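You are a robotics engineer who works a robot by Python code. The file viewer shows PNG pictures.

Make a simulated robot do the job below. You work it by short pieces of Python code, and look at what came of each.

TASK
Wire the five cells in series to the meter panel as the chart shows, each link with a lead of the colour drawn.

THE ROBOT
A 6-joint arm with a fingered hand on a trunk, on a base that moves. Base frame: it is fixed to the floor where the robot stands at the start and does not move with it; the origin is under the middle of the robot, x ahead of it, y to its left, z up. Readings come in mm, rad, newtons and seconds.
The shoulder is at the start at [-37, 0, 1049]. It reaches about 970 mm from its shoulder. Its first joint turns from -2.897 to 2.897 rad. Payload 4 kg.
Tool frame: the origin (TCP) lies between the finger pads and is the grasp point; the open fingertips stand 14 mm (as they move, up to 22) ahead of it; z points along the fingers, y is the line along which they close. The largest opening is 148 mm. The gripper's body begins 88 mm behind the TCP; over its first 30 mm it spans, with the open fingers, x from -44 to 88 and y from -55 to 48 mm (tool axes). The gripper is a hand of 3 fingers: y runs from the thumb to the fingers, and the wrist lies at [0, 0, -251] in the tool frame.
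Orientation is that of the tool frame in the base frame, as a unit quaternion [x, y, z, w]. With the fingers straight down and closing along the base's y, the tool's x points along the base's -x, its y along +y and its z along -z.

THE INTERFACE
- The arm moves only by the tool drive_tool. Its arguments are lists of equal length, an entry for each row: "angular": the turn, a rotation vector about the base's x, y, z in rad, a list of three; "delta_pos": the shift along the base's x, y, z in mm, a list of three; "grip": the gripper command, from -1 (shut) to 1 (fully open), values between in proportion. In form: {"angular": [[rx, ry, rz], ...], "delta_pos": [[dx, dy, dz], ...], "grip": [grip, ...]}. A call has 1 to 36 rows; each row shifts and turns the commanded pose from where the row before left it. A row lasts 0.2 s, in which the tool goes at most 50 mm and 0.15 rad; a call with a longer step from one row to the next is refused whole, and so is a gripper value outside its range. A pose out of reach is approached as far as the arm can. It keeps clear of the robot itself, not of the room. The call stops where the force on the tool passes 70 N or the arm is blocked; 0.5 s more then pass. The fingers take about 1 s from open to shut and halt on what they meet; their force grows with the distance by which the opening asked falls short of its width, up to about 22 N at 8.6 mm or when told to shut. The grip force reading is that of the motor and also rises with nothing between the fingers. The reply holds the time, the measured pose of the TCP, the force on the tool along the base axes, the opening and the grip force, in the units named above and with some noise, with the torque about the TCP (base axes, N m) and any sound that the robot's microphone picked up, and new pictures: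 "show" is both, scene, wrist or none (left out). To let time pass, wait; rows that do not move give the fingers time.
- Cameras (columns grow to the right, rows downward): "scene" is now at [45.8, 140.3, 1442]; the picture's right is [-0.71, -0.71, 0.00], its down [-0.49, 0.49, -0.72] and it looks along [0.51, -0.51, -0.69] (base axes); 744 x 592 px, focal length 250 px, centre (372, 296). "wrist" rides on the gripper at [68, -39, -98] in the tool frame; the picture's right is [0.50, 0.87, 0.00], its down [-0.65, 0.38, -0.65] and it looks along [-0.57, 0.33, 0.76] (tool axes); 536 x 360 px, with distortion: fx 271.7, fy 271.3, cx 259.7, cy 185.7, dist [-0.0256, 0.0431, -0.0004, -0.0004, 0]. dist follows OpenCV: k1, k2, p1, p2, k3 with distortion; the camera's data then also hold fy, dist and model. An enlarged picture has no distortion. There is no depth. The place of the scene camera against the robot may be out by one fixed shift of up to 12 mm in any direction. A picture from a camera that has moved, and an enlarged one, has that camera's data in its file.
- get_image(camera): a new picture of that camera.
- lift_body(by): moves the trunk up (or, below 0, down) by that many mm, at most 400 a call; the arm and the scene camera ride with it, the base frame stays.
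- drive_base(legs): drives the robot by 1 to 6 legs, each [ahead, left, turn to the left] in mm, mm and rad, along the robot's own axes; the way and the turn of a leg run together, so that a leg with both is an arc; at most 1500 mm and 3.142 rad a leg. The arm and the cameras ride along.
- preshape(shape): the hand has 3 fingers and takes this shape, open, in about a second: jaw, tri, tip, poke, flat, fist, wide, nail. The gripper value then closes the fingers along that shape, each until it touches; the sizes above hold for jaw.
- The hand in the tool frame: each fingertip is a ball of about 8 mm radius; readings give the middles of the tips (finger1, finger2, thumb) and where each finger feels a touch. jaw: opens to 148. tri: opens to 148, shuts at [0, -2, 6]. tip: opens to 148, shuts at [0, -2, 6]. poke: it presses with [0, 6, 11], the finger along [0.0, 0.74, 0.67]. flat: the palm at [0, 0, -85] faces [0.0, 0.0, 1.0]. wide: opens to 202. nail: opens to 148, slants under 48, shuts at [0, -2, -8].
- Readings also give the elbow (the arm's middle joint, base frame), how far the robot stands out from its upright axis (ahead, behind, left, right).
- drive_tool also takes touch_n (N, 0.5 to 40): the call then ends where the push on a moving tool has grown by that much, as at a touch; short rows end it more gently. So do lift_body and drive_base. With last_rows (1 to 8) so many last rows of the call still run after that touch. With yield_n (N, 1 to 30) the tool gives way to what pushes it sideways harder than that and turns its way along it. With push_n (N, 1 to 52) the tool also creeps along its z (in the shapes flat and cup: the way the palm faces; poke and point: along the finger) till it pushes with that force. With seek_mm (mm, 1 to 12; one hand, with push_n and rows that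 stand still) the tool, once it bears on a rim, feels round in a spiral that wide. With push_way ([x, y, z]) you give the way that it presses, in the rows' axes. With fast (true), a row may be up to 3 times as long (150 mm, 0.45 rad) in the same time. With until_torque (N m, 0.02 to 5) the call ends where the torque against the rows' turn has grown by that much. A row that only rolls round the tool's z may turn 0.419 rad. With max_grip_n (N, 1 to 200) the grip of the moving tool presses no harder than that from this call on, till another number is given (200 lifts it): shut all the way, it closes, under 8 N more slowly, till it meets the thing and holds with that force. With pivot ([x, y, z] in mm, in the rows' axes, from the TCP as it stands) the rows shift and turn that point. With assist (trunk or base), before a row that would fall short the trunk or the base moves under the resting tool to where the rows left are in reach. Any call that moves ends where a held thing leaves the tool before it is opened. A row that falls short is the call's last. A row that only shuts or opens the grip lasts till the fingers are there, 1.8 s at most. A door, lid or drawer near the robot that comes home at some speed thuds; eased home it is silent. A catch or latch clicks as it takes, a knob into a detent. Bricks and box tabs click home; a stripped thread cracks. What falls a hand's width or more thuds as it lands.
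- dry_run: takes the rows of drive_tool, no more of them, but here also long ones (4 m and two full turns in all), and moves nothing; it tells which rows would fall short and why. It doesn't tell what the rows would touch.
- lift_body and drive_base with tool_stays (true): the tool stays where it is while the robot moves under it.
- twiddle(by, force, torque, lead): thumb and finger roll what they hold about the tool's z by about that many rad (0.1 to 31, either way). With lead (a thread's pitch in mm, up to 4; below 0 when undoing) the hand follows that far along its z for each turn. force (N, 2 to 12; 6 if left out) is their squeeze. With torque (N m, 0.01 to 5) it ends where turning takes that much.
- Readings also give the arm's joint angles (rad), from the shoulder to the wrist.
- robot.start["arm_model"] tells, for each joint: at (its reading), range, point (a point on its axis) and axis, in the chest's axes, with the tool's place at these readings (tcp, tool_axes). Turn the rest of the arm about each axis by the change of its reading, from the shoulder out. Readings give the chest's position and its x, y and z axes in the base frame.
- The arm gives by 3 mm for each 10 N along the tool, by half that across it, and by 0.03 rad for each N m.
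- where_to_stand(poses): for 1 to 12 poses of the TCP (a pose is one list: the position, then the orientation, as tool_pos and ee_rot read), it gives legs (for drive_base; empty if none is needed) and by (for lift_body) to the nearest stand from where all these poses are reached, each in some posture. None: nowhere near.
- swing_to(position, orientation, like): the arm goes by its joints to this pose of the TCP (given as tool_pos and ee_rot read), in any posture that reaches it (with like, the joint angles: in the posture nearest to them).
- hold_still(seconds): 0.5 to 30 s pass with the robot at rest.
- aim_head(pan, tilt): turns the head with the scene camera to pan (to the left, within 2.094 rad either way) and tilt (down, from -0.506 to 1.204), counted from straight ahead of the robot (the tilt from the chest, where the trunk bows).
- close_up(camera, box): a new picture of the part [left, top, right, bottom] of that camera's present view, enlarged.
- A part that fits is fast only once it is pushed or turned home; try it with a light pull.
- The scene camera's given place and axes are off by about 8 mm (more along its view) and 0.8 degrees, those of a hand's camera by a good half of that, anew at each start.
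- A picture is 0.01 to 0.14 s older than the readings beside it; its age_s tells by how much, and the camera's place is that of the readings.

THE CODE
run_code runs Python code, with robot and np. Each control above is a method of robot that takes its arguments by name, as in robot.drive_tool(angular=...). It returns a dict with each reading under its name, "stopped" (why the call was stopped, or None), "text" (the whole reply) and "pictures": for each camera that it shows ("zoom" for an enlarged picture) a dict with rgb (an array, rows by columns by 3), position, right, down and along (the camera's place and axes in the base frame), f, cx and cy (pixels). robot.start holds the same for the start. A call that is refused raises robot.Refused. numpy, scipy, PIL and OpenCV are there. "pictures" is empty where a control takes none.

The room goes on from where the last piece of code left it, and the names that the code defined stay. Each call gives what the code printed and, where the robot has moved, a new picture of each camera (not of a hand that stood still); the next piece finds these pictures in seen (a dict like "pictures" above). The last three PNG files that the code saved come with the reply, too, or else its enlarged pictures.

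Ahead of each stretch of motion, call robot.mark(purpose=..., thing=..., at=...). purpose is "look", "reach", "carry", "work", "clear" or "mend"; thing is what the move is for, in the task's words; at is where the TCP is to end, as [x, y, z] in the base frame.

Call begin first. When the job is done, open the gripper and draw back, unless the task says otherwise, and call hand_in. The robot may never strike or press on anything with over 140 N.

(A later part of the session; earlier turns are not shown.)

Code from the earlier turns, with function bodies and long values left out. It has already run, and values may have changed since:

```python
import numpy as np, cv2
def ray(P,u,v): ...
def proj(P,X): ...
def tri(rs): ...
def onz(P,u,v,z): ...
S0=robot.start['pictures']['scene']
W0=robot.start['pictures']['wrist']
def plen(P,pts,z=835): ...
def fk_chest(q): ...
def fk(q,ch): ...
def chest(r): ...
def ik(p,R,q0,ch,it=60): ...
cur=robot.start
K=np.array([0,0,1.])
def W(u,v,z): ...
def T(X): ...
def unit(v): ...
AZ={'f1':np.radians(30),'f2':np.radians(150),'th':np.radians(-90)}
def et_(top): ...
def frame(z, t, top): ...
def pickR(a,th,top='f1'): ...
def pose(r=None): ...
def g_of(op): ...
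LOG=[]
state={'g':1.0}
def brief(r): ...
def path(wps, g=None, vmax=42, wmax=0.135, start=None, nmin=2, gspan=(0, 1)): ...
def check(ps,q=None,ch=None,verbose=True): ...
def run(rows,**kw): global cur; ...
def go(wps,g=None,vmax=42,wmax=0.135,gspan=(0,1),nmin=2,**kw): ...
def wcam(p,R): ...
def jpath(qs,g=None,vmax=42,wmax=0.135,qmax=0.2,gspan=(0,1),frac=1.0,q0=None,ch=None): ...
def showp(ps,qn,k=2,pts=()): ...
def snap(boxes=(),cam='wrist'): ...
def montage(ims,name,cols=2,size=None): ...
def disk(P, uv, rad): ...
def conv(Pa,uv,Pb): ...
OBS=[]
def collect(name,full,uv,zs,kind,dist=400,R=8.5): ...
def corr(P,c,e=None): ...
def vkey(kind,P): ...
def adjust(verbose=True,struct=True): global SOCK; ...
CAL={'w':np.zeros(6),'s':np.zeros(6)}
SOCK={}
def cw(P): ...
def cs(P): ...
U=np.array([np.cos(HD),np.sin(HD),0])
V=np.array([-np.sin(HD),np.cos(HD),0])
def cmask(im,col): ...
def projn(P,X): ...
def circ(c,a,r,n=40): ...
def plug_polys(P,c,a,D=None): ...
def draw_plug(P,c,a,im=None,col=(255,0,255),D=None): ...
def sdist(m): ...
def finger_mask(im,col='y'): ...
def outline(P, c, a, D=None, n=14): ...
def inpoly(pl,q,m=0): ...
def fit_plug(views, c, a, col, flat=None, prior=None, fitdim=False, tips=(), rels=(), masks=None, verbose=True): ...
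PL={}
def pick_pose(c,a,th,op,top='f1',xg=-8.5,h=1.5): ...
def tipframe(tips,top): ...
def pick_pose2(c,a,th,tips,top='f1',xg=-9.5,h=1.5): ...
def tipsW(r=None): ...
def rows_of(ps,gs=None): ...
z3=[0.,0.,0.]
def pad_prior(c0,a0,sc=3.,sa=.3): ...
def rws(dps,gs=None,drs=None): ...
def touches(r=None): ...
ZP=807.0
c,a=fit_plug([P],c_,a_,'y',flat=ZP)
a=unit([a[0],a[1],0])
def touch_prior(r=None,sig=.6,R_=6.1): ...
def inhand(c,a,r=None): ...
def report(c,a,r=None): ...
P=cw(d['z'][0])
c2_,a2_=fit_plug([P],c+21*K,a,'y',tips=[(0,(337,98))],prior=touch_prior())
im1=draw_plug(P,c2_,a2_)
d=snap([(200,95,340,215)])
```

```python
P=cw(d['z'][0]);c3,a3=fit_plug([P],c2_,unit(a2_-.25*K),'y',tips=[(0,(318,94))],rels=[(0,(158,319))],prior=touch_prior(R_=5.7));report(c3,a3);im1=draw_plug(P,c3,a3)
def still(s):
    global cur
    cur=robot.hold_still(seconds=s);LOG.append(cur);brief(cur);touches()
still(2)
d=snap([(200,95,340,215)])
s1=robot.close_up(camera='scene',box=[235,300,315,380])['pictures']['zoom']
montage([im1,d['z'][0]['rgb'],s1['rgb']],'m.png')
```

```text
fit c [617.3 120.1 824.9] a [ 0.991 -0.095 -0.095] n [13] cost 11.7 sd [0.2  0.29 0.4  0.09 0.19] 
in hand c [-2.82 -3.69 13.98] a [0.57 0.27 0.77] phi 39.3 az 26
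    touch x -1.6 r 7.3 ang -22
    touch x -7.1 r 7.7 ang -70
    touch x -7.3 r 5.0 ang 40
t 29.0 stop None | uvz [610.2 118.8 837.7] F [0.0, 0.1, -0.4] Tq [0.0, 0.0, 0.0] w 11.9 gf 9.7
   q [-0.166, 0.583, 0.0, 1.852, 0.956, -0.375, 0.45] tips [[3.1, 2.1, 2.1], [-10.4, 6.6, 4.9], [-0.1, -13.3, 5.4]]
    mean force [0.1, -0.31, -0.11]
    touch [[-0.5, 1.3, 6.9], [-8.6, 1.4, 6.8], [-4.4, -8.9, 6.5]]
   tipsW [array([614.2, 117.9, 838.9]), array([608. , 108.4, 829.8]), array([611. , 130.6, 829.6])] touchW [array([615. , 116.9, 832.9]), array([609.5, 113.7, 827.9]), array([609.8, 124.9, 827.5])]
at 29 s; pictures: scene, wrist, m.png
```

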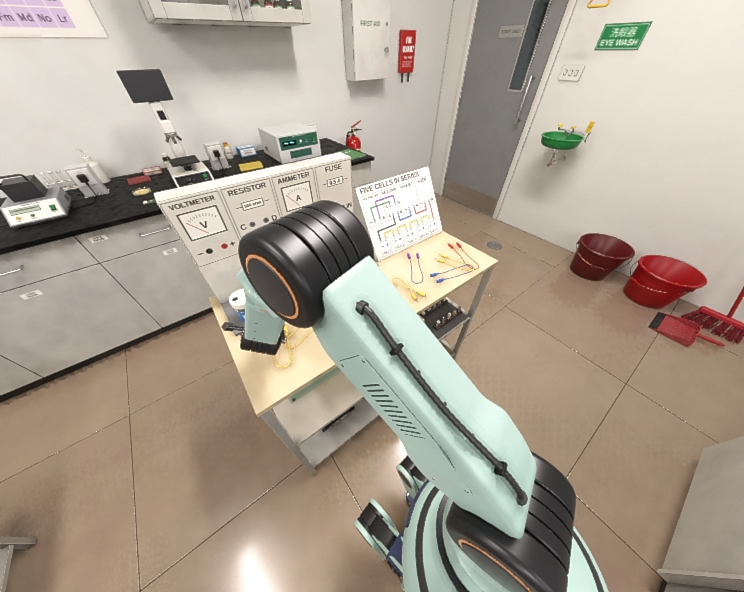

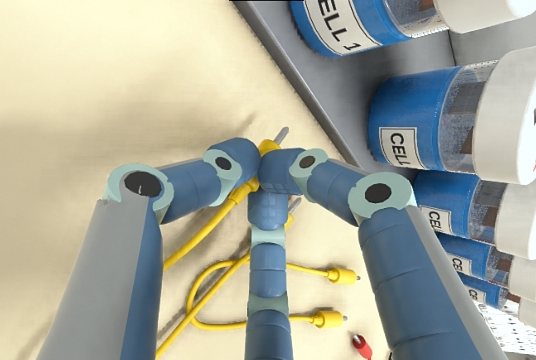

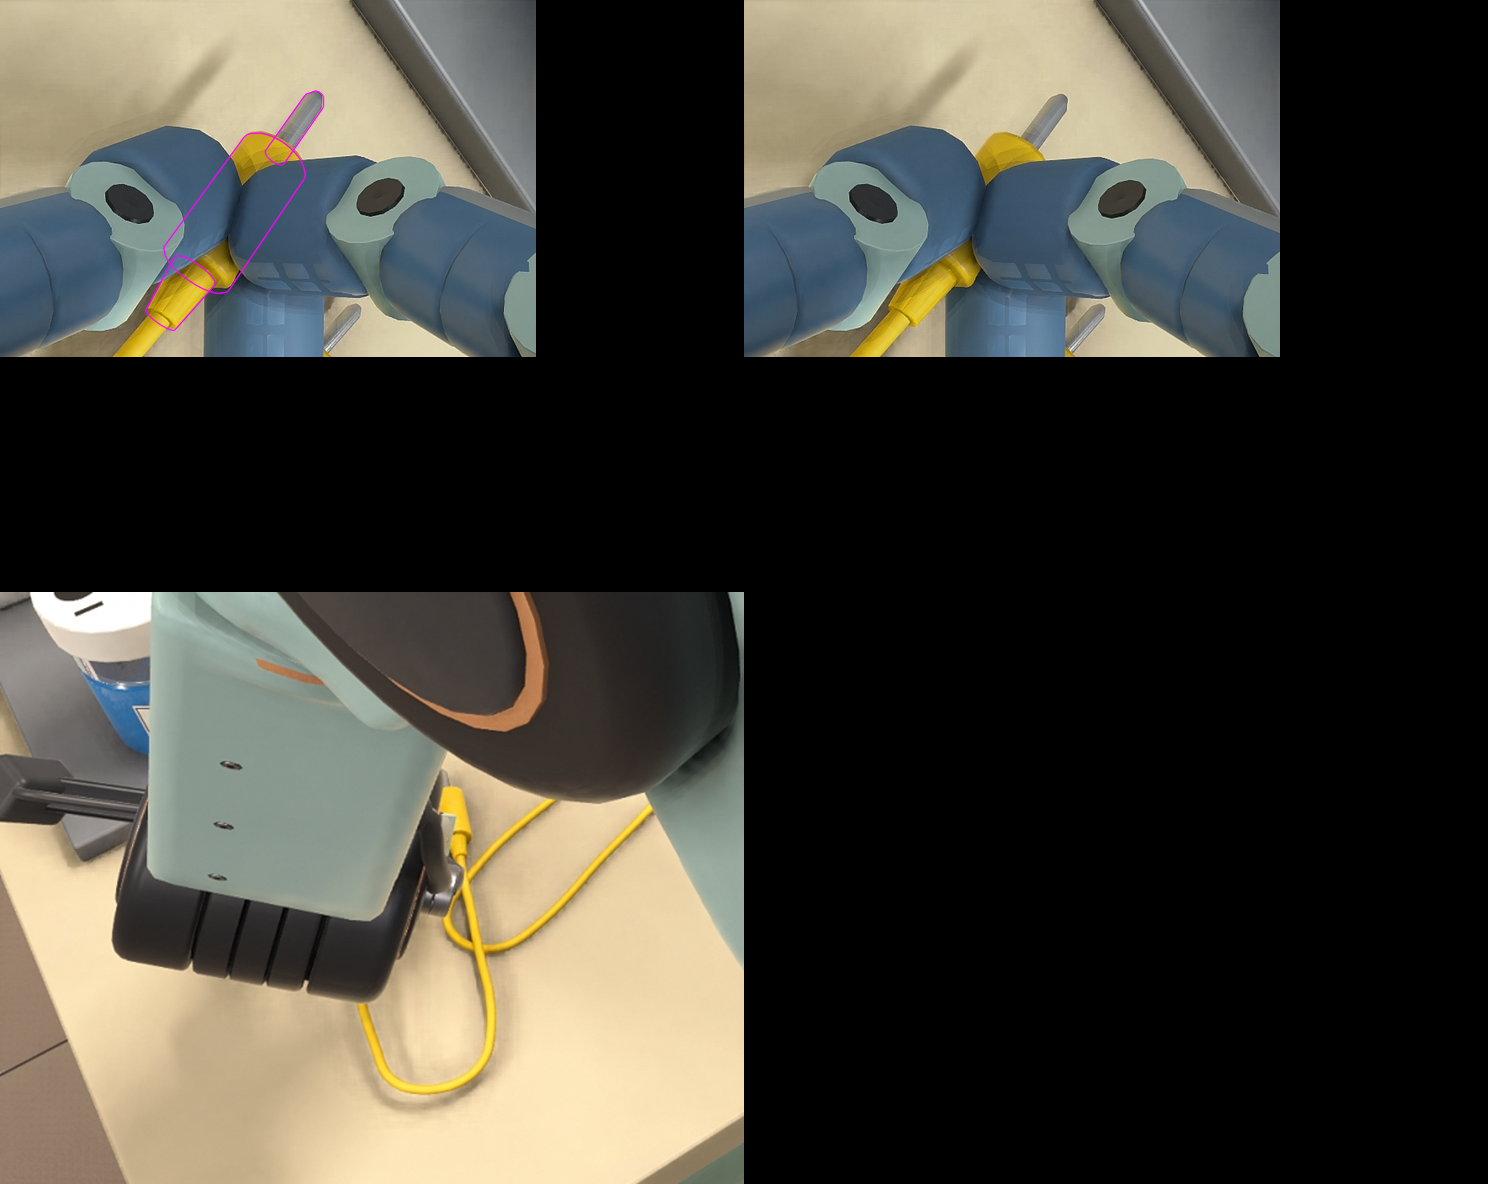

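```python
def jointpos(r,uv,top,off=10.5):
    P=cw(r['pictures']['wrist']) if 'wrist' in r.get('pictures',{}) else None
    return P
def injoint(P,r,uv,top,off=10.5):
    p,R=pose(r);o,dd=ray(P,*uv);o=R.T@(o-p);dd=R.T@dd;e=et_(top);n=np.cross([0,0,1],e);n*=np.sign(n@o)
    t=(off-n@o)/(n@dd);X=o+t*dd;return np.array([X@e,X[2]])
Pw=cw(d['w'])
print('f1',injoint(Pw,cur,(380,194),'f1',11.5),injoint(Pw,cur,(307,162),'f1'),'th',injoint(Pw,cur,(142,184),'th',11.5),injoint(Pw,cur,(223,163),'th'))
print('open f1',injoint(cw(W0),robot.start,(510,177),'f1',11.5),injoint(cw(W0),robot.start,(481,97),'f1'))
P=cw(d['z'][0]);c3,a3=fit_plug([P],c3,a3,'y',tips=[(0,(1063-744,97))],rels=[(0,(901-744,317))],prior=touch_prior(R_=5.9,sig=1.2));report(c3,a3)
CH,AH=inhand(c3,a3)
def seg_pts(A,B,r,step=15):
    n=max(2,int(np.linalg.norm(B-A)/step)+1);return [(A+(B-A)*t,r) for t in np.linspace(0,1,n)]
def hand_spheres(op=20):
    S=[];x=op/148
    for t in AZ:
        e=et_(t);k=np.array([0,0,1.])
        J=[e*(12+70*x)+5*k,e*(22+60*x)-10*k,e*(36+38*x)-40*k,e*36-95*k]
        S+=[(J[0],8.5,'tip')]+[(X,r,'fin') for X,r in seg_pts(J[1],J[2],11,10)+seg_pts(J[2],J[3],13)]
    for an in np.radians(np.arange(0,360,30)): S+=[(np.array([38*np.cos(an),38*np.sin(an)-3,z]),14,'palm') for z in(-102,-125)]
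    S+=[(X,r,'wrist') for X,r in seg_pts(np.array([0,0,-140.]),np.array([0,0,-200.]),50,20)]
    S+=[(np.array([72,-41.5,-104.]),21,'cam'),(np.array([62,-36,-135.]),14,'cam')]
    return np.array([s[0] for s in S]),np.array([s[1] for s in S]),[s[2] for s in S]
def body_spheres(p,R,q=None,ch=None,op=20):
    X,r,n=hand_spheres(op);X=X@R.T+p;n=list(n)
    if q is not None:
        _,_,pts,axs=fk(q,ch or chest(cur));wc=p-251*R[:,2];w6=pts[5];ax=axs[5]
        ex=seg_pts(w6-45*ax,w6+45*ax,52,30)+seg_pts(wc,wc+50*R[:,2],52,25)+seg_pts(pts[4],w6,55,30)+seg_pts(pts[3],pts[4],70,30)+seg_pts(pts[1],pts[3],70,40)
        X=np.r_[X,[e[0] for e in ex]];r=np.r_[r,[e[1] for e in ex]];n+=['arm']*len(ex)
    return X,r,n
PLUGGED={}
def boxd(X,lo,hi): return np.linalg.norm(np.maximum(np.maximum(lo-X,X-hi),0),axis=1)
def env_d(Xw,skip=()):
    X=np.c_[Xw@U,Xw@V,Xw[:,2]];D={}
    D['table']=boxd(X,np.array([398,-802,0]),np.array([900,238,800]))
    D['tray']=boxd(X,np.array([677,-376,800]),np.array([880,205,810]))
    D['panel']=boxd(X,np.array([843,-380,800]),np.array([880,205,1188]))
    n=unit([-1,0,.32]);D['chart']=np.where((X[:,1]<-350)&(X[:,2]<1140),np.hypot(np.maximum((X-[708,0,800])@n,0),np.maximum(X[:,1]+396,0)),999)
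    for i in range(5):
        cc=T((SOCK['c%d+'%(i+1)]+SOCK['c%d-'%(i+1)])/2)
        D['cell%d'%(i+1)]=np.hypot(np.maximum(np.hypot(X[:,0]-cc[0],X[:,1]-cc[1])-39,0),np.maximum(X[:,2]-cc[2],0))
    for s in PLUGGED:
        if s in skip: continue
        o=T(SOCK[s]);ax=np.array([0,0,1.]) if s[0]=='c' else np.array([-1.,0,0]);t=np.clip((X-o)@ax,0,30)
        D['plug '+s]=np.linalg.norm(X-o-np.outer(t,ax),axis=1)-6.5
    return D
def clear(ps,qs=None,ch=None,op=20,top=4,ignore=('tip',),skip=(),pr=True):
    best={}
    for i,(p,R) in enumerate(ps):
        X,r,n=body_spheres(p,R,None if qs is None else qs[i],ch,op);n=np.array(n)
        for k,dd in env_d(X,skip).items():
            dd=dd-r
            if k=='table': dd=np.where(np.isin(n,ignore),999,dd)
            j=np.argmin(dd)
            if k not in best or dd[j]<best[k][0]: best[k]=(round(float(dd[j])),str(n[j]),i)
    out=sorted(best.items(),key=lambda x:x[1][0])[:top]
    if pr: print('clear',out)
    return out
def sight(p,R,q,X0,ch=None,o=None):
    o=S0['position'] if o is None else o
    X,r,n=body_spheres(p,R,q,ch);dd=unit(X0-o);t=np.clip((X-o)@dd,0,np.linalg.norm(X0-o));e=np.linalg.norm(X-o-np.outer(t,dd),axis=1)-r
    j=np.argmin(e);return round(float(e[j])),n[j]
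def plugR(axis,lean,AH):
    # tool rotation that lays the held plug along axis, the hand leaning toward lean
    axis=unit(axis);l=unit(lean-(lean@axis)*axis);zb=np.array([0,0,-1.]);lh=unit(zb-(zb@AH)*AH)
    return np.column_stack([axis,l,np.cross(axis,l)])@np.column_stack([AH,lh,np.cross(AH,lh)]).T
def azv(deg): return np.cos(np.radians(deg))*U+np.sin(np.radians(deg))*V
def plug_pose(s,gap,lean,CH,AH):
    # gap: pin tip's distance before the socket face (-16 is home)
    axis=-K if s[0]=='c' else U;R=plugR(axis,lean,AH);return SOCK[s]-axis*(gap+29)-R@CH,R
def iks(p,R,ch=None,q0=None):
    ch=ch or chest(cur);q0=np.array(cur['joint angles'] if q0 is None else q0);sols=[]
    wc=ch[1].T@(p-251*R[:,2]-ch[0]);q1=-np.arctan2(wc[1],wc[0]-30)
    for q5 in(-2.,-.7,.7,2.):
        for q6 in(-1,1):
            for q7 in(-2,0,2):
                q,e=ik(p,R,[q1,.4,0,1.5,q5,q6,q7],ch,40)
                if e<1e-3 and not any(np.abs(q-s).max()<.05 for s in sols): sols.append(q)
    return sorted(sols,key=lambda s:np.abs(s-q0).sum())
for az in(-90,-110,-130,180,130,110,90):
    p,R=plug_pose('c1+',-16,azv(az),CH,AH)
    for q in iks(p,R):
        with np.printoptions(precision=2): print(az,q,'sight',sight(p,R,q,SOCK['c1+']+10*K),clear([(p,R)],[q],pr=False,top=3))
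```

```text
f1 [ 41.1 -39.6] [ 22.2 -10.5] th [ 48.5 -40.2] [ 26.8 -14.6]
open f1 [ 67.5 -51.3] [ 78.7 -19.9]
fit c [617.3 120.2 824.7] a [ 0.987 -0.125 -0.102] n [14] cost 5.8 sd [0.25 0.53 0.76 0.1  0.22] 
in hand c [-2.9  -3.85 14.13] a [0.55 0.3  0.78] phi 38.9 az 28
    touch x -2.8 r 8.8 ang -23
    touch x -7.3 r 7.8 ang -70
    touch x -8.3 r 4.2 ang 63
-110 [0.19 1.01 0.   0.61 0.73 1.22 2.73] sight (-4, 'fin') [('cell1', (-1, 'tip', 0)), ('cell2', (7, 'fin', 0)), ('cell3', (63, 'cam', 0))]
-110 [ 0.19  1.01  0.    0.61 -2.41 -1.22 -0.41] sight (-4, 'fin') [('cell1', (-1, 'tip', 0)), ('cell2', (7, 'fin', 0)), ('cell3', (63, 'cam', 0))]
-130 [0.15 0.78 0.   1.07 0.78 0.81 2.87] sight (3, 'fin') [('cell1', (-3, 'tip', 0)), ('cell2', (18, 'fin', 0)), ('cell3', (61, 'cam', 0))]
-130 [ 0.15  0.78  0.    1.07 -2.36 -0.81 -0.27] sight (3, 'fin') [('cell1', (-3, 'tip', 0)), ('cell2', (18, 'fin', 0)), ('cell3', (61, 'cam', 0))]
180 [-0.08  0.64  0.    1.34  2.72 -0.34  1.63] sight (-15, 'wrist') [('cell1', (-5, 'tip', 0)), ('cell2', (33, 'tip', 0)), ('tray', (86, 'tip', 0))]
180 [-0.08  0.64  0.    1.34 -0.42  0.34 -1.51] sight (-15, 'wrist') [('cell1', (-5, 'tip', 0)), ('cell2', (33, 'tip', 0)), ('tray', (86, 'tip', 0))]
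130 [-0.24  0.99  0.    0.64 -0.74  1.19 -0.59] sight (-49, 'arm') [('cell1', (-5, 'tip', 0)), ('cell2', (40, 'tip', 0)), ('tray', (86, 'tip', 0))]
130 [-0.24  0.99  0.    0.64  2.4  -1.19  2.55] sight (-49, 'arm') [('cell1', (-5, 'tip', 0)), ('cell2', (40, 'tip', 0)), ('tray', (86, 'tip', 0))]
at 29 s; pictures: none, as the robot has not moved
```

```python
def hand_spheres(op=10):
    S=[];x=op/148
    for t in AZ:
        e=et_(t);k=np.array([0,0,1.])
        J=[e*(8+74*x)+4*k,e*(22+58*x)-12*k,e*(43+25*x)-41*k,e*33-95*k]
        S+=[(J[0],7.5,'tip')]+[(X,r,'fin') for X,r in seg_pts(J[1],J[2],10.5,10)+seg_pts(J[2],J[3],13)]
    for an in np.radians(np.arange(0,360,30)): S+=[(np.array([38*np.cos(an),38*np.sin(an)-3,z]),14,'palm') for z in(-102,-125)]
    S+=[(X,r,'wrist') for X,r in seg_pts(np.array([0,0,-140.]),np.array([0,0,-200.]),50,20)]
    S+=[(np.array([72,-41.5,-104.]),21,'cam'),(np.array([62,-36,-135.]),14,'cam')]
    return np.array([s[0] for s in S]),np.array([s[1] for s in S]),[s[2] for s in S]
def blend(keys,q_end,g=None,vmax=42,wmax=0.135,n0=10,gspan=(0,1),rspan=(0,1),pt=None,q0=None,ch=None,start=None):
    # a point riding with the tool (pt) follows a smooth curve through keys; the wrist joints turn evenly to q_end
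    from scipy.interpolate import PchipInterpolator
    ch=ch or chest(cur);q0_=np.array(cur['joint angles'] if q0 is None else q0,float);pt=np.zeros(3) if pt is None else pt
    p0,R0=fk(q0_,ch)[:2];p1,R1=fk(q_end,ch)[:2]
    Pk=np.array([T(x) for x in [p0+R0@pt]+list(keys)+[p1+R1@pt]]);c=np.r_[0,np.cumsum(np.linalg.norm(np.diff(Pk,axis=0),axis=1))];c/=c[-1]
    f=PchipInterpolator(c,Pk);qs=[];q=q0_.copy()
    for s in np.linspace(0,1,n0+1)[1:-1]:
        w=np.clip((s-rspan[0])/(rspan[1]-rspan[0]),0,1);q[4:]=q0_[4:]+(q_end[4:]-q0_[4:])*w;X=W(*f(s))
        for _ in range(30):
            pp_,RR,pts,axs=fk(q,ch);x=pp_+RR@pt;e=X-x
            if np.linalg.norm(e)<.05: break
            J=np.array([np.cross(axs[i],x-pts[i]) for i in(0,1,3)]).T;dq=np.linalg.lstsq(J,e,rcond=1e-4)[0];q[[0,1,3]]+=dq*min(1,.2/np.abs(dq).max())
        qs.append(q.copy())
    return jpath(qs+[q_end],g,vmax,wmax,gspan=gspan,q0=q0,ch=ch)
ph,Rh=plug_pose('c1+',22,azv(-130),CH,AH);qh=iks(ph,Rh)[0];print(qh)
rows,ps,qn=blend([W(628,112,890),W(675,112,950)],qh,pt=CH)
for i in range(0,len(ps),2):
    p,R=ps[i]
    with np.printoptions(precision=2): print(i,T(p+R@CH).round(),T(R@AH),qn[i])
clear(ps,qn,op=10)
print(robot.dry_run(**rows)['text'])
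```

```text
[0.1 0.7 0.  1.  0.7 0.9 2.9]
0 [617. 120. 825.] [ 0.99 -0.12 -0.1 ] [-0.17  0.58  0.    1.85  0.96 -0.38  0.45]
2 [619. 118. 837.] [ 0.97 -0.19 -0.13] [-0.14  0.55  0.    1.85  0.94 -0.31  0.59]
4 [619. 115. 854.] [ 0.93 -0.29 -0.21] [-0.1   0.51  0.    1.85  0.92 -0.19  0.82]
6 [623. 113. 872.] [ 0.88 -0.37 -0.31] [-0.06  0.47  0.    1.83  0.9  -0.08  1.05]
8 [627. 112. 890.] [ 0.8  -0.41 -0.43] [-0.02  0.45  0.    1.8   0.88  0.04  1.29]
10 [634. 112. 908.] [ 0.71 -0.43 -0.56] [0.01 0.44 0.   1.75 0.86 0.17 1.54]
12 [647. 112. 929.] [ 0.6  -0.4  -0.69] [0.05 0.44 0.   1.67 0.84 0.29 1.79]
14 [662. 112. 945.] [ 0.47 -0.35 -0.81] [0.08 0.47 0.   1.57 0.81 0.42 2.06]
16 [679. 112. 951.] [ 0.33 -0.26 -0.91] [0.11 0.52 0.   1.44 0.79 0.56 2.33]
18 [699. 113. 951.] [ 0.17 -0.15 -0.97] [0.13 0.61 0.   1.28 0.76 0.7  2.61]
20 [723. 116. 952.] [ 0.03 -0.02 -1.  ] [0.15 0.71 0.   1.08 0.74 0.84 2.88]
clear [('table', (26, 'fin', 0)), ('cell1', (40, 'tip', 20)), ('cell2', (49, 'fin', 21)), ('tray', (57, 'tip', 0))]
every row is in reach
fingertips at the last pose, as now bent (base frame): [[726.0, 13.0, 955.0], [725.0, 27.0, 959.0], [741.0, 11.0, 959.0]]
at 29 s; pictures: scene, wrist
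```

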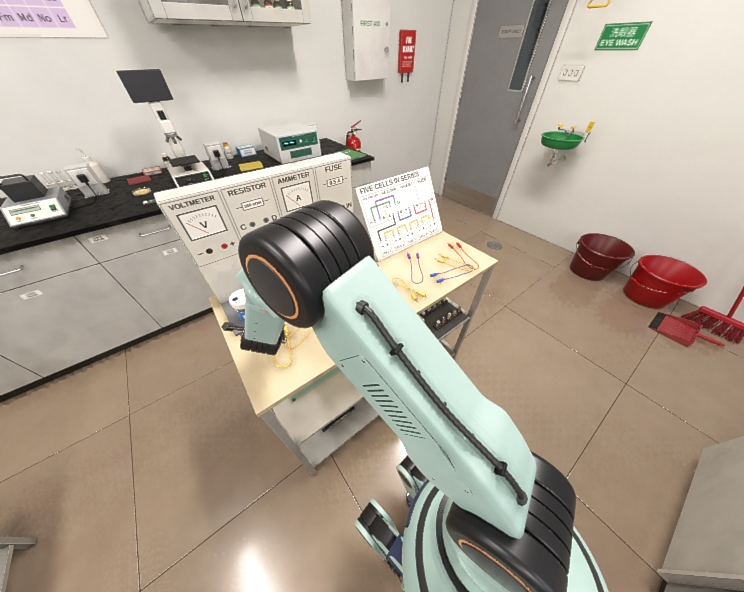

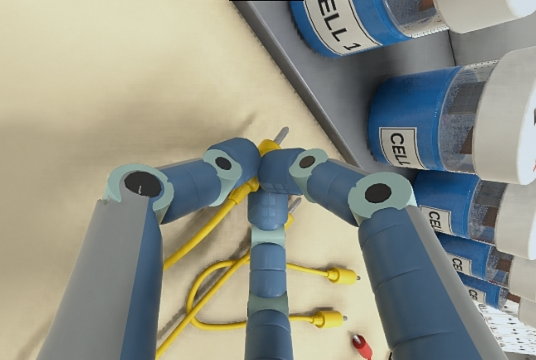

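```python
ph,Rh=plug_pose('c1+',18,azv(-125),CH,AH);qh=iks(ph,Rh)[0];print(qh)
rows,ps,qn=blend([W(628,112,890),W(675,112,948)],qh,pt=CH)
robot.mark(purpose='carry',thing='first plug of the left yellow lead, to cell 1 plus',at=[float(x) for x in ph-34*K])
r=run(rows,show='both');touches()
d=snap([(200,80,350,220)])
def zs(X,half=25,cam='scene',asp=None):
    full=cur['pictures'][cam] if cam in cur.get('pictures',{}) else robot.get_image(camera=cam)['pictures'][cam]
    q=proj(corr(full,CAL[cam[0]]),X);h,w=full['rgb'].shape[:2];hx,hy=half*w/h,half
    x=np.clip(q[0],hx,w-hx);y=np.clip(q[1],hy,h-hy)
    return robot.close_up(camera=cam,box=[int(x-hx),int(y-hy),int(x+hx),int(y+hy)])['pictures']['zoom']
s1=zs(SOCK['c1+']+30*K,22);s2=zs(W(620,80,850),55)
```

```text
[0.2 0.8 0.  1.  0.7 0.9 2.9]
t 34.1 stop stopped in row 20: the held thing left the tool; the commanded pose is now the measured one | uvz [720.4 107.7 955.7] F [-0.3, -0.8, 0.2] Tq [-0.01, 0.04, 0.02] w 0.1 gf 3.2
   q [0.164, 0.782, 0.0, 0.96, 0.745, 0.948, 2.869] tips [[5.4, 4.4, 5.5], [-8.1, 3.9, 6.8], [0.2, -8.5, 6.8]]
    joints allow a turn about the tool's z of [0.0, -5.76]
    stopped in row 20 the held thing left the tool; the commanded pose is now the measured one
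   tipsW [array([718.3, 106.9, 947.1]), array([719.3, 118.7, 953.8]), array([730.8, 109.3, 952.9])] touchW []
at 34 s; pictures: scene, wrist, 103_zoom.png, 104_zoom.png, 105_zoom.png
```

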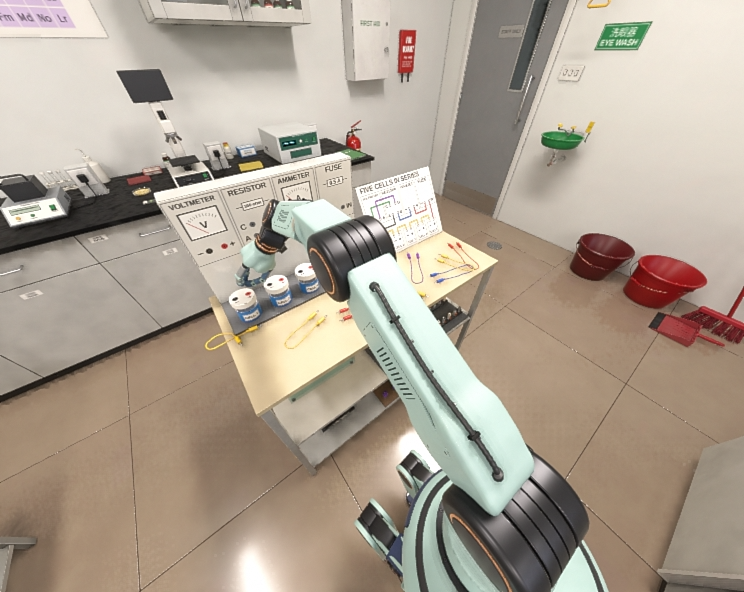

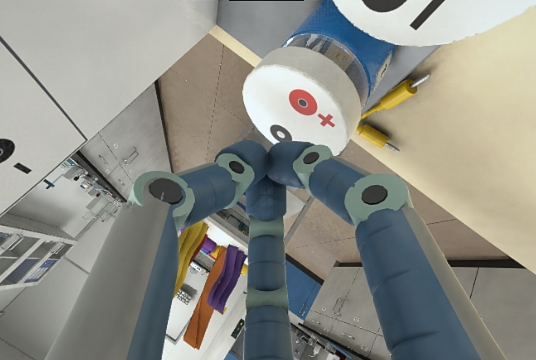

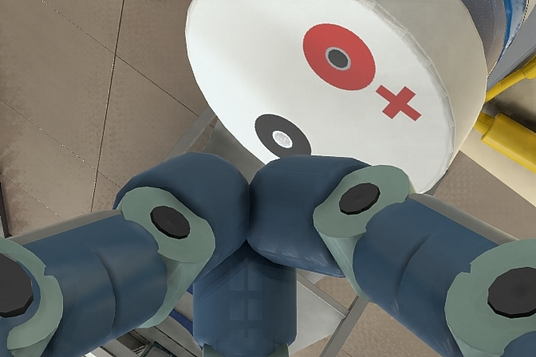

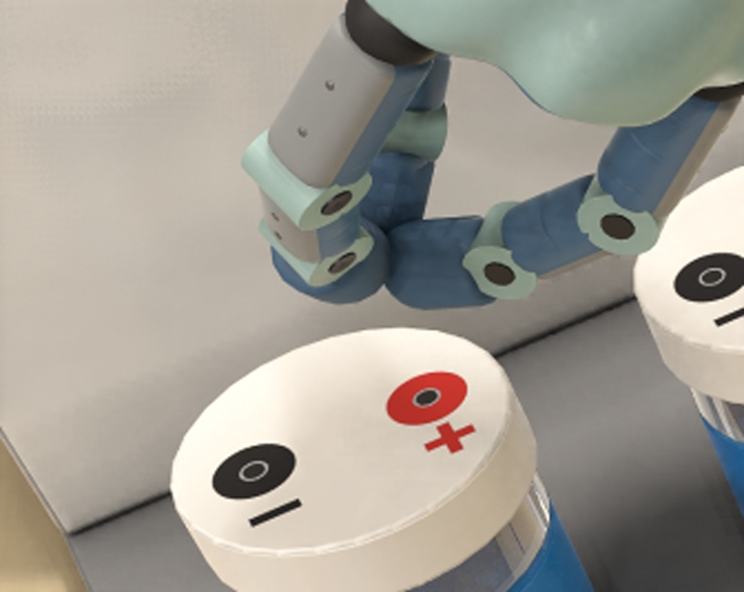

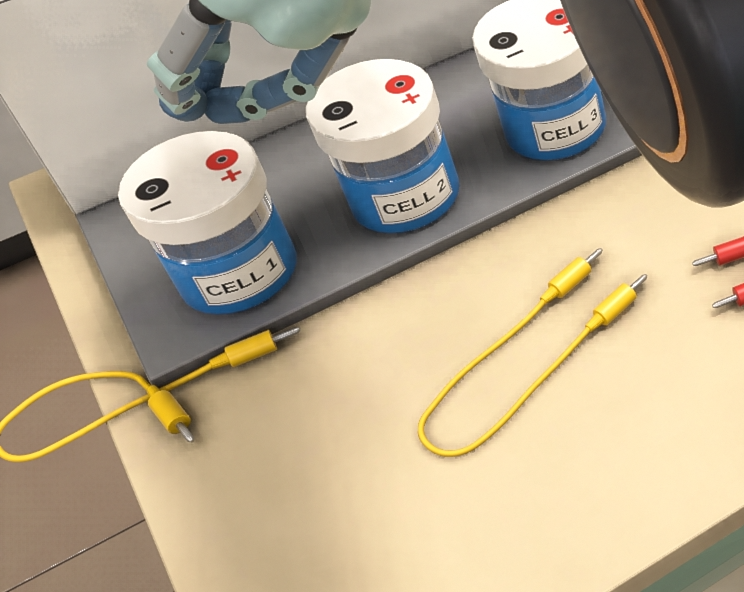

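```python
def plug2(P,rel,tip,col,fit=True,z=None):
    z=ZP if z is None else z
    A,B=onz(P,*rel,z),onz(P,*tip,z);a=unit(B-A);c=(A+B)/2-3*a
    if fit: c,a=fit_plug([P],c,a,col,flat=z,verbose=False)
    print('plug',T(c),'az %.0f'%np.degrees(np.arctan2(a@V,a@U)),'len %.0f'%np.linalg.norm(B-A));return c,unit([a[0],a[1],0])
P=cs(s2);im=P['rgb'].copy()
for n,(rel,tip) in {'y1X':((210,364),(299,329)),'y1Y':((152,388),(191,441)),'y2a':((543,299),(602,250)),'y2b':((588,328),(646,276))}.items():
    PL[n]=plug2(P,rel,tip,'y');draw_plug(P,*PL[n],im)
for uv in[(357,515),(375,500),(397,468),(413,452),(385,560)]: print('caster',onz(cs(S0),*uv,60))
print('base rim',[onz(cs(S0),*uv,200).round() for uv in[(403,560),(412,500),(440,470),(470,462)]])
s3=robot.close_up(camera='scene',box=[195,305,275,368])['pictures']['zoom']
montage([im,s3['rgb']],'m.png')
```

```text
plug [670.2 151.  807. ] az -99 len 52
plug [653.8 204.2 807. ] az -172 len 52
plug [602.9 -27.6 807. ] az -72 len 51
plug [566.  -39.2 807. ] az -72 len 51
caster [180.9 121.4  60. ]
caster [162.3  33.3  60. ]
caster [ 171.9 -121.6   60. ]
caster [ 160.2 -225.2   60. ]
caster [  9.9 132.9  60. ]
base rim [array([-29.,  90., 200.]), array([ 50., -58., 200.]), array([  29., -216.,  200.]), array([ -44., -330.,  200.])]
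at 34 s; pictures: m.png
```

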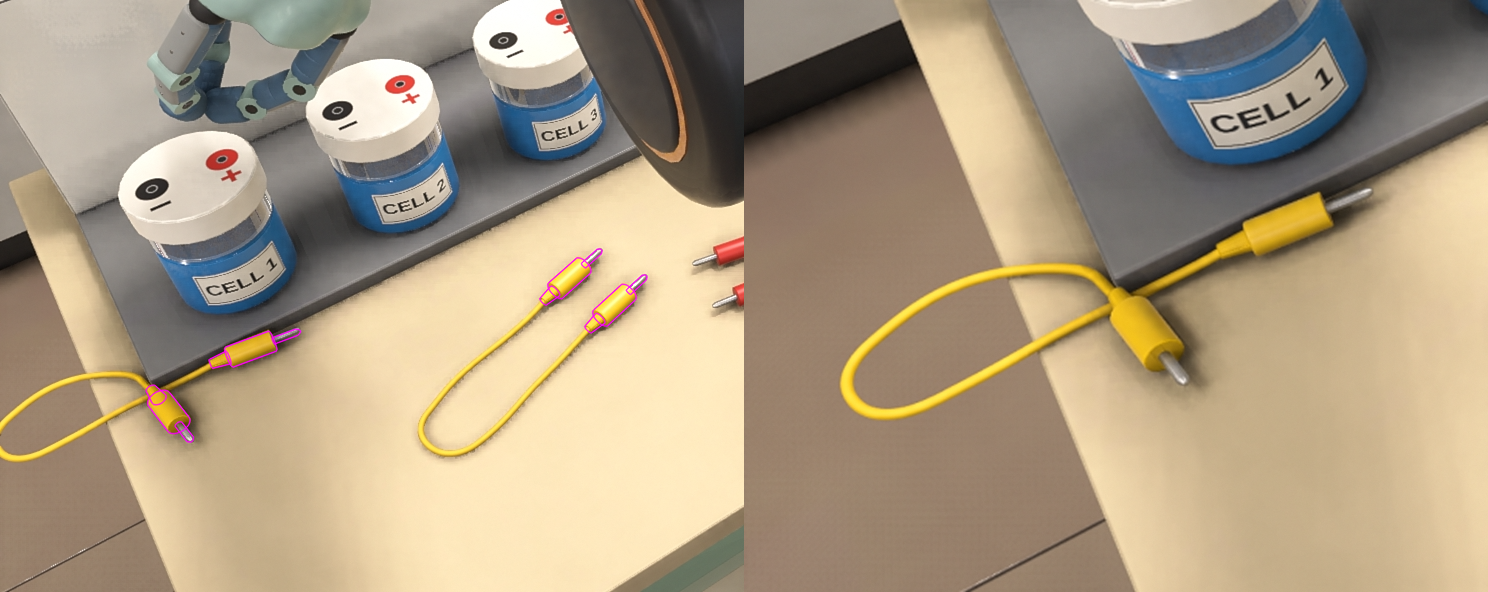

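```python
TIP25=np.array([[17.75,10.25,5.6],[-17.75,10.25,5.6],[0,-20.5,5.8]])
def chest_at(du,dv,dz=0):
    c_,C=chest(cur);return c_+du*U+dv*V+dz*K,C
def ah_nom(th,top): 
    ph=np.radians(90-th);a=np.array([0,0,np.cos(ph)])+np.sin(ph)*et_(top);return np.array([0,0,5.5])-6.5*et_(top)+7*a,a
ch=chest_at(100,-20)
for top in('f1','th'):
  for n in('y2b','y2a'):
    p,R=pick_pose2(*PL[n],52,TIP25,top)
    for q in iks(p,R,ch):
        with np.printoptions(precision=2): print(top,n,q,'sight',sight(p,R,q,PL[n][0],ch,S0['position']+100*U-20*V),clear([(p,R)],[q],ch,op=25,pr=False,top=3))
  for az in(-100,-120):
    p,R=plug_pose('c2+',-16,azv(az),*ah_nom(52,top))
    for q in iks(p,R,ch):
        with np.printoptions(precision=2): print('  ',az,q,'sight',sight(p,R,q,SOCK['c2+']+10*K,ch,S0['position']+100*U-20*V),clear([(p,R)],[q],ch,op=10,pr=False,top=3))
print(cur['joint angles'])
```

```text
f1 y2b [-0.26  0.65  0.    1.91  1.9  -1.03  0.57] sight (-56, 'arm') [('table', (4, 'fin', 0)), ('cell2', (57, 'cam', 0)), ('tray', (78, 'fin', 0))]
f1 y2b [-0.26  0.65  0.    1.91 -1.24  1.03 -2.57] sight (-56, 'arm') [('table', (4, 'fin', 0)), ('cell2', (57, 'cam', 0)), ('tray', (78, 'fin', 0))]
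f1 y2a [-0.25  0.7   0.    1.77  1.94 -1.06  0.47] sight (-56, 'arm') [('table', (4, 'fin', 0)), ('cell2', (26, 'cam', 0)), ('tray', (42, 'fin', 0))]
f1 y2a [-0.25  0.7   0.    1.77 -1.2   1.06 -2.67] sight (-56, 'arm') [('table', (4, 'fin', 0)), ('cell2', (26, 'cam', 0)), ('tray', (42, 'fin', 0))]
   -100 [0.34 0.77 0.   1.1  0.77 1.25 2.27] sight (-7, 'tip') [('cell2', (2, 'tip', 0)), ('cell3', (8, 'fin', 0)), ('panel', (41, 'cam', 0))]
   -100 [ 0.34  0.77  0.    1.1  -2.37 -1.25 -0.87] sight (-7, 'tip') [('cell2', (2, 'tip', 0)), ('cell3', (8, 'fin', 0)), ('panel', (41, 'cam', 0))]
   -120 [0.33 0.61 0.   1.41 0.9  0.93 2.4 ] sight (-4, 'fin') [('cell2', (2, 'tip', 0)), ('cell3', (13, 'fin', 0)), ('cell4', (63, 'cam', 0))]
   -120 [ 0.33  0.61  0.    1.41 -2.24 -0.93 -0.74] sight (-4, 'fin') [('cell2', (2, 'tip', 0)), ('cell3', (13, 'fin', 0)), ('cell4', (63, 'cam', 0))]
th y2b [-0.26  0.65  0.    1.9   1.91 -1.04  2.66] sight (-58, 'arm') [('table', (4, 'fin', 0)), ('tray', (77, 'fin', 0)), ('cell2', (88, 'fin', 0))]
th y2b [-0.26  0.65  0.    1.9  -1.24  1.04 -0.48] sight (-58, 'arm') [('table', (4, 'fin', 0)), ('tray', (77, 'fin', 0)), ('cell2', (88, 'fin', 0))]
th y2a [-0.25  0.71  0.    1.76  1.94 -1.07  2.56] sight (-57, 'arm') [('table', (4, 'fin', 0)), ('tray', (42, 'fin', 0)), ('cell2', (52, 'fin', 0))]
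th y2a [-0.25  0.71  0.    1.76 -1.2   1.07 -0.58] sight (-57, 'arm') [('table', (4, 'fin', 0)), ('tray', (42, 'fin', 0)), ('cell2', (52, 'fin', 0))]
   -100 [ 0.34  0.77  0.    1.1   0.77  1.25 -1.92] sight (-7, 'tip') [('cell2', (2, 'tip', 0)), ('cell3', (8, 'fin', 0)), ('panel', (67, 'fin', 0))]
   -100 [ 0.34  0.77  0.    1.1  -2.37 -1.25  1.23] sight (-7, 'tip') [('cell2', (2, 'tip', 0)), ('cell3', (8, 'fin', 0)), ('panel', (67, 'fin', 0))]
   -120 [ 0.33  0.61  0.    1.41  0.9   0.93 -1.79] sight (-4, 'fin') [('cell2', (2, 'tip', 0)), ('cell3', (13, 'fin', 0)), ('panel', (77, 'fin', 0))]
   -120 [ 0.33  0.61  0.    1.41 -2.24 -0.93  1.35] sight (-4, 'fin') [('cell2', (2, 'tip', 0)), ('cell3', (13, 'fin', 0)), ('panel', (77, 'fin', 0))]
[0.164, 0.782, 0.0, 0.96, 0.745, 0.948, 2.869]
at 34 s; pictures: none, as the robot has not moved
```

```python
def drive(du,dv,dh=0.,**kw):
    global cur
    h=cur['robot x, y, heading'][2];D=du*U+dv*V
    cur=robot.drive_base(legs=[[float(D[0]*np.cos(h)+D[1]*np.sin(h)),float(-D[0]*np.sin(h)+D[1]*np.cos(h)),float(dh)]],**kw);LOG.append(cur);brief(cur);print(cur['robot x, y, heading'],cur['stands out'],cur['chest position'])
TOP='th';TH=48
c,a=PL['y2b'];pp,Rp=pick_pose2(c,a,TH,TIP25,TOP,xg=-8.5)
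sh=100*U-20*V
ph=pp+75*K-15*a-sh
qh=[q for q in iks(ph,Rp) if q[5]>0][0];print(qh)
rows,ps,qn=blend([W(665,105,985),W(560,50,970)],qh,g=g_of(25),gspan=(.3,.7));showp(ps,qn,4);clear(ps,qn,op=25)
robot.mark(purpose='reach',thing='first plug of the second yellow lead',at=[float(x) for x in pp])
```

```text
[-0.3  0.5  0.   1.9 -1.1  1.1 -0.7]
0 [720. 108. 956.] z [ 0.36  0.52 -0.78] q [0.16 0.78 0.   0.96 0.74 0.95 2.87]
4 [698. 107. 973.] z [ 0.33  0.44 -0.84] q [0.13 0.7  0.   1.02 0.6  0.96 2.58]
8 [670. 106. 984.] z [ 0.29  0.33 -0.9 ] q [0.09 0.62 0.   1.09 0.41 0.97 2.22]
12 [641.  99. 984.] z [ 0.24  0.2  -0.95] q [0.05 0.56 0.   1.17 0.22 0.98 1.86]
16 [611.  83. 981.] z [ 0.2   0.05 -0.98] q [0.01 0.5  0.   1.26 0.03 0.99 1.5 ]
20 [583.  64. 975.] z [ 0.17 -0.1  -0.98] q [-0.03  0.46  0.    1.35 -0.15  1.    1.14]
24 [557.  49. 969.] z [ 0.15 -0.24 -0.96] q [-0.08  0.42  0.    1.45 -0.33  1.01  0.78]
28 [533.  36. 960.] z [ 0.14 -0.37 -0.92] q [-0.12  0.4   0.    1.55 -0.51  1.03  0.45]
32 [510.  25. 944.] z [ 0.14 -0.5  -0.86] q [-0.17  0.4   0.    1.65 -0.68  1.04  0.12]
36 [489.  15. 927.] z [ 0.16 -0.6  -0.78] q [-0.21  0.42  0.    1.75 -0.85  1.05 -0.2 ]
40 [470.   5. 907.] z [ 0.2  -0.68 -0.71] q [-0.25  0.44  0.    1.86 -1.01  1.06 -0.51]
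43 [460.   1. 895.] z [ 0.23 -0.71 -0.66] q [-0.27  0.46  0.    1.92 -1.09  1.06 -0.68]
clear [('cell1', (32, 'tip', 0)), ('cell2', (39, 'fin', 0)), ('table', (80, 'fin', 43)), ('panel', (80, 'fin', 0))]
at 34 s; pictures: none, as the robot has not moved
```

```python
rows,ps,qn=blend([W(665,105,985),W(560,50,970)],qh,g=g_of(25),gspan=(.3,.7),wmax=0.2)
print(len(ps))
r=run(rows,fast=True)
drive(100,-20)
d=snap([(150,60,360,260)])
```

```text
31
t 34.9 stop stopped in row 1: the held thing left the tool; the commanded pose is now the measured one | uvz [720.4 107.7 955.7] F [-0.2, 0.3, -0.1] Tq [0.0, 0.01, 0.0] w 0.1 gf 14.2
   q [0.164, 0.782, 0.0, 0.96, 0.745, 0.948, 2.869] tips [[4.7, 3.8, 5.7], [-6.8, 2.0, 5.8], [0.7, -6.1, 6.0]]
    joints allow a turn about the tool's z of [0.0, -5.76]
    stopped in row 1 the held thing left the tool; the commanded pose is now the measured one
t 40.8 stop stopped in leg 1: the robot was blocked (the scanner: something stands in an arm's way); the commanded pose is now the measured one | uvz [812.4  87.3 957.6] F [-0.6, 0.2, -0.1] Tq [0.01, 0.02, -0.01] w 0.1 gf 14.1
   q [0.164, 0.78, 0.0, 0.96, 0.745, 0.948, 2.869] tips [[4.7, 3.8, 5.7], [-6.8, 2.0, 5.8], [0.7, -6.1, 6.0]]
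    stops so far 1
    stopped in leg 1 the robot was blocked (the scanner: something stands in an arm's way); the commanded pose is now the measured one
[88.4, -31.4, -0.002] [761.0, 309.0, 359.0, 260.0] [20.5, -30.3, 1054.1]
at 41 s; pictures: scene, wrist, 111_zoom.png
```

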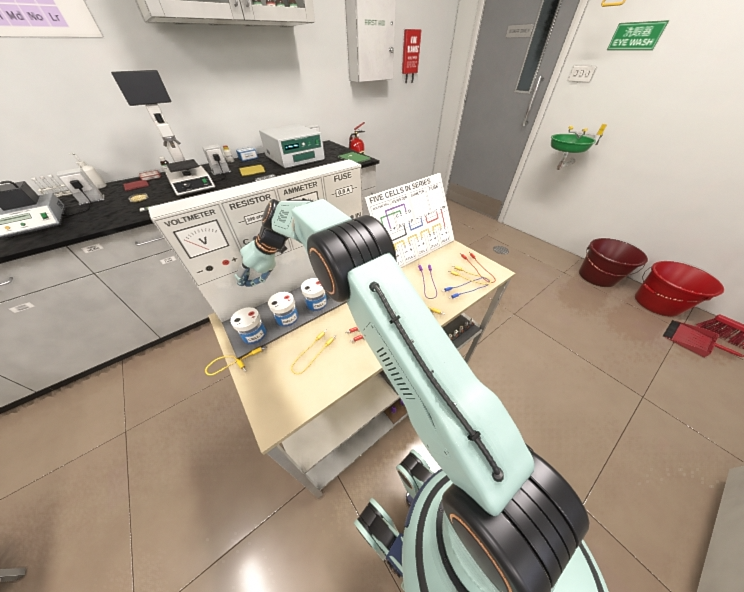

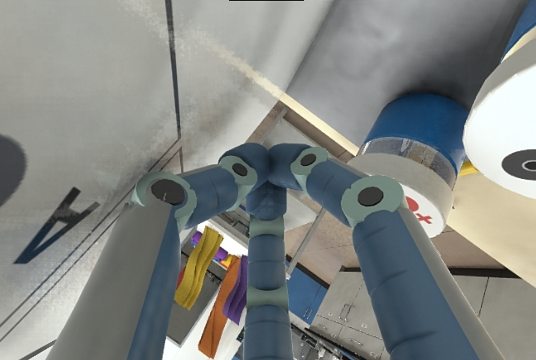

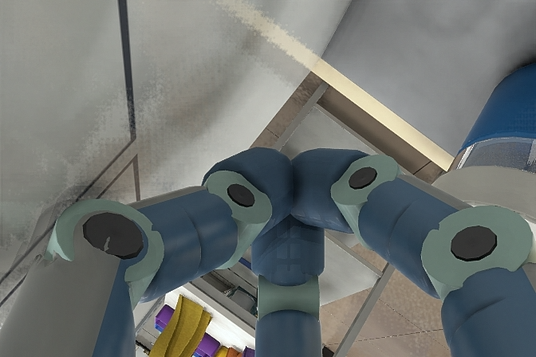

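```python
class Halt(Exception): pass
def run(rows,ok=False,**kw):
    global cur
    n=len(rows['grip'])
    for i in range(0,n,36):
        r=robot.drive_tool(**{k:v[i:i+36] for k,v in rows.items()},**kw)
        cur=r;LOG.append(r);state['g']=rows['grip'][min(n,i+36)-1]
        if r['stopped']: break
    brief(r)
    if r['stopped'] and not ok: raise Halt(r['stopped'])
    return r
def brief(r):
    p,R=pose(r)
    print('t',r['time'],'| uvz',T(p),'F',T(r.get('mean force',r['force'])),'w',r['grip_width'],'gf',r['gripper_force'],'q',np.round(r['joint angles'],2).tolist(),'STOP: '+r['stopped'][:90] if r['stopped'] else '')
    for k in r:
        if k not in robot.start and k not in('pictures','touch','mean force') and not k.startswith(('joints allow','stopped in')): print('   ',k,r[k])
clear([pose()],[cur['joint angles']],op=0)
print(LOG[-1]['text'])
state['g']=-1.
ph=pp+70*K-15*a
qh=[q for q in iks(ph,Rp) if q[5]>0][0];print(qh)
rows,ps,qn=blend([W(770,85,968),W(690,65,990),W(600,20,965)],qh,g=g_of(25),gspan=(0,.5),wmax=0.2,rspan=(.12,1),n0=14);showp(ps,qn,3);clear(ps,qn,op=10);clear(ps[3:],qn[3:],op=25)
```

```text
clear [('panel', (-8, 'fin', 0)), ('cell2', (50, 'fin', 0)), ('cell1', (68, 'fin', 0)), ('cell3', (100, 'fin', 0))]
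time: 40.8
tool_pos: [816.9, -18.5, 957.6]
ee_rot: [-0.579, 0.743, 0.056, 0.331]
force: [-0.6, 0.2, -0.1]
torque: [0.01, 0.02, -0.01]
grip_width: 0.1
gripper_force: 14.1
shape: jaw
fingertips: [[4.7, 3.8, 5.7], [-6.8, 2.0, 5.8], [0.7, -6.1, 6.0]]
joint angles: [0.164, 0.78, 0.0, 0.96, 0.745, 0.948, 2.869]
elbow: [374.6, -76.3, 1233.0]
trunk travel left (down, up): [-200.0, 117.0]
robot x, y, heading: [88.4, -31.4, -0.002]
stands out: [761.0, 309.0, 359.0, 260.0]
chest position: [20.5, -30.3, 1054.1]
chest axes: [[0.9839, -0.0016, -0.1789], [0.0016, 1.0, 0.0], [0.1789, -0.0003, 0.9839]]
head pan, tilt: [-0.785, 0.764]
stops so far: 1
stopped in leg 1: the robot was blocked (the scanner: something stands in an arm's way); the commanded pose is now the measured one
[-0.3  0.5  0.   1.9 -1.1  1.1 -0.7]
0 [812.  87. 958.] z [ 0.36  0.52 -0.77] q [0.16 0.78 0.   0.96 0.74 0.95 2.87]
3 [757.  84. 974.] z [ 0.29  0.46 -0.84] q [0.15 0.62 0.   1.16 0.64 0.95 2.66]
6 [727.  77. 984.] z [ 0.24  0.33 -0.91] q [0.11 0.54 0.   1.23 0.43 0.97 2.25]
9 [697.  67. 990.] z [ 0.21  0.19 -0.96] q [0.06 0.47 0.   1.3  0.22 0.98 1.85]
12 [667.  56. 988.] z [ 0.17  0.03 -0.99] q [0.   0.42 0.   1.38 0.01 0.99 1.45]
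15 [637.  42. 981.] z [ 0.14 -0.13 -0.98] q [-0.05  0.38  0.    1.48 -0.19  1.    1.06]
18 [611.  27. 971.] z [ 0.12 -0.29 -0.95] q [-0.11  0.35  0.    1.57 -0.39  1.02  0.67]
21 [592.  14. 958.] z [ 0.13 -0.43 -0.89] q [-0.16  0.35  0.    1.66 -0.59  1.03  0.29]
24 [577.   1. 938.] z [ 0.15 -0.56 -0.82] q [-0.21  0.38  0.    1.75 -0.78  1.04 -0.07]
27 [566. -11. 912.] z [ 0.19 -0.66 -0.73] q [-0.24  0.43  0.    1.83 -0.96  1.05 -0.43]
30 [560. -19. 890.] z [ 0.23 -0.71 -0.66] q [-0.26  0.48  0.    1.89 -1.1   1.06 -0.69]
clear [('panel', (-9, 'fin', 0)), ('cell2', (48, 'fin', 0)), ('cell1', (57, 'tip', 2)), ('table', (78, 'fin', 30))]
clear [('panel', (38, 'cam', 1)), ('cell2', (53, 'tip', 0)), ('cell1', (60, 'tip', 0)), ('table', (75, 'fin', 27))]
at 41 s; pictures: none, as the robot has not moved
```

```python
n=len(rows['grip']);rows['grip']=[g_of(4 if i<3 else 25) for i in range(n)]
robot.mark(purpose='reach',thing='first plug of the second yellow lead',at=[float(x) for x in pp])
r=run(rows,fast=True,show='both')
d=snap([(150,60,360,260)])
```

```text
t 47.1 | uvz [557.2 -19.5 888.2] F [0.  0.  0.9] w 24.5 gf 0.1 q [-0.26, 0.48, 0.0, 1.9, -1.1, 1.06, -0.68] 
    stops so far 1
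at 47 s; pictures: scene, wrist, 115_zoom.png
```

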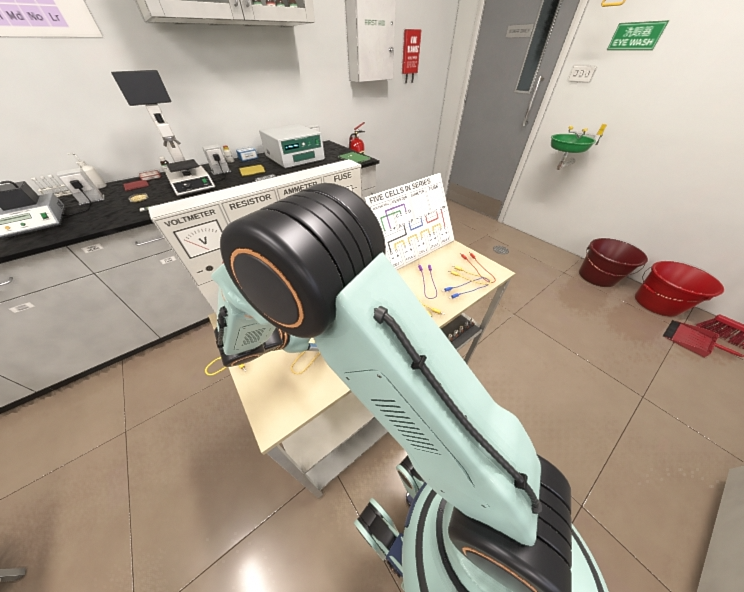

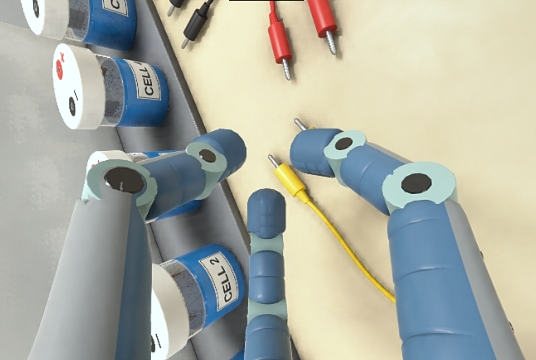

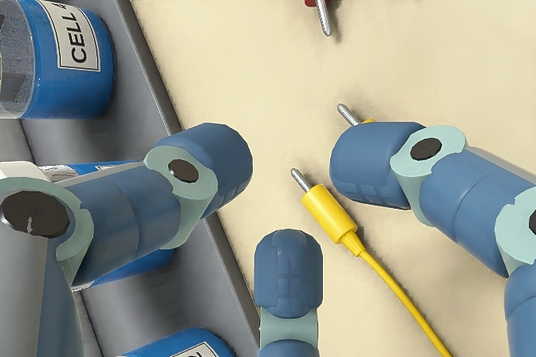

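```python
def see_sockets(names,cam='wrist',add=True,pr=True):
    full=robot.get_image(camera=cam)['pictures'][cam];k=cam[0];P=corr(full,CAL[k]);h,w=full['rgb'].shape[:2];out={}
    for n in names:
        dep=(SOCK[n]-P['position'])@P['along']
        if dep<20: continue
        q=proj(P,SOCK[n]);rad=9.5*P['f']/dep
        if not(rad<q[0]<w-rad and rad<q[1]<h-rad): continue
        hy=max(rad*2.6,h/14);hx=hy*w/h;x=np.clip(q[0],hx,w-hx);y=np.clip(q[1],hy,h-hy)
        try: z=robot.close_up(camera=cam,box=[max(0,int(x-hx)),max(0,int(y-hy)),min(w,int(x+hx)),min(h,int(y+hy))])['pictures']['zoom']
        except robot.Refused as e: print(e);continue
        Pz=corr(z,CAL[k]);qz=projn(Pz,SOCK[n])[0];res=None
        for sc in(1,.8,1.25):
            res=disk(z,qz,9.5*z['f']/dep*sc)
            if res: break
        if not res: continue
        # centre of the projected ellipse is not quite the centre of the disc
        nrm=K if n[0]=='c' else U;e=cv2.fitEllipse(projn(Pz,circ(SOCK[n],nrm,9.3)).astype(np.float32))[0];uv=res[0]-(np.array(e)-qz)
        o,dd=ray(Pz,uv[0]+.5,uv[1]+.5);X=o+dd*((SOCK[n]-o)@nrm)/(dd@nrm);out[n]=(z,uv,X)
        if pr: print(' ',cam,n,'err px->mm',(uv-qz)*dep/z['f'],'in plane',T(X-SOCK[n]))
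        if add: OBS.append((k,n,z,uv))
    return out
o=see_sockets(list(SOCK),add=False);o2=see_sockets(list(SOCK),'scene',add=False)
P=cw(d['z'][0]);im=draw_plug(P,*PL['y2a']);draw_plug(P,*PL['y2b'],im)
cc,aa=fit_plug([P],*PL['y2a'],'y',flat=ZP);print(T(cc-PL['y2a'][0]))
montage([cv2.resize(im,None,fx=2,fy=2,interpolation=cv2.INTER_CUBIC)],'m.png',1)
```

```text
wrist c4- err px->mm [-0.9  1.4] in plane [ 3.5 -0.6  0. ]
  scene V- err px->mm [0.2 0.6] in plane [ 0.   0.1 -0.6]
fit c [603.5 -27.1 807. ] a [ 0.302 -0.953 -0.002] n [52] cost 6.2 sd [0.13 0.14 0.15 0.23 0.26] 
[0.6 0.5 0. ]
at 47 s; pictures: m.png
```

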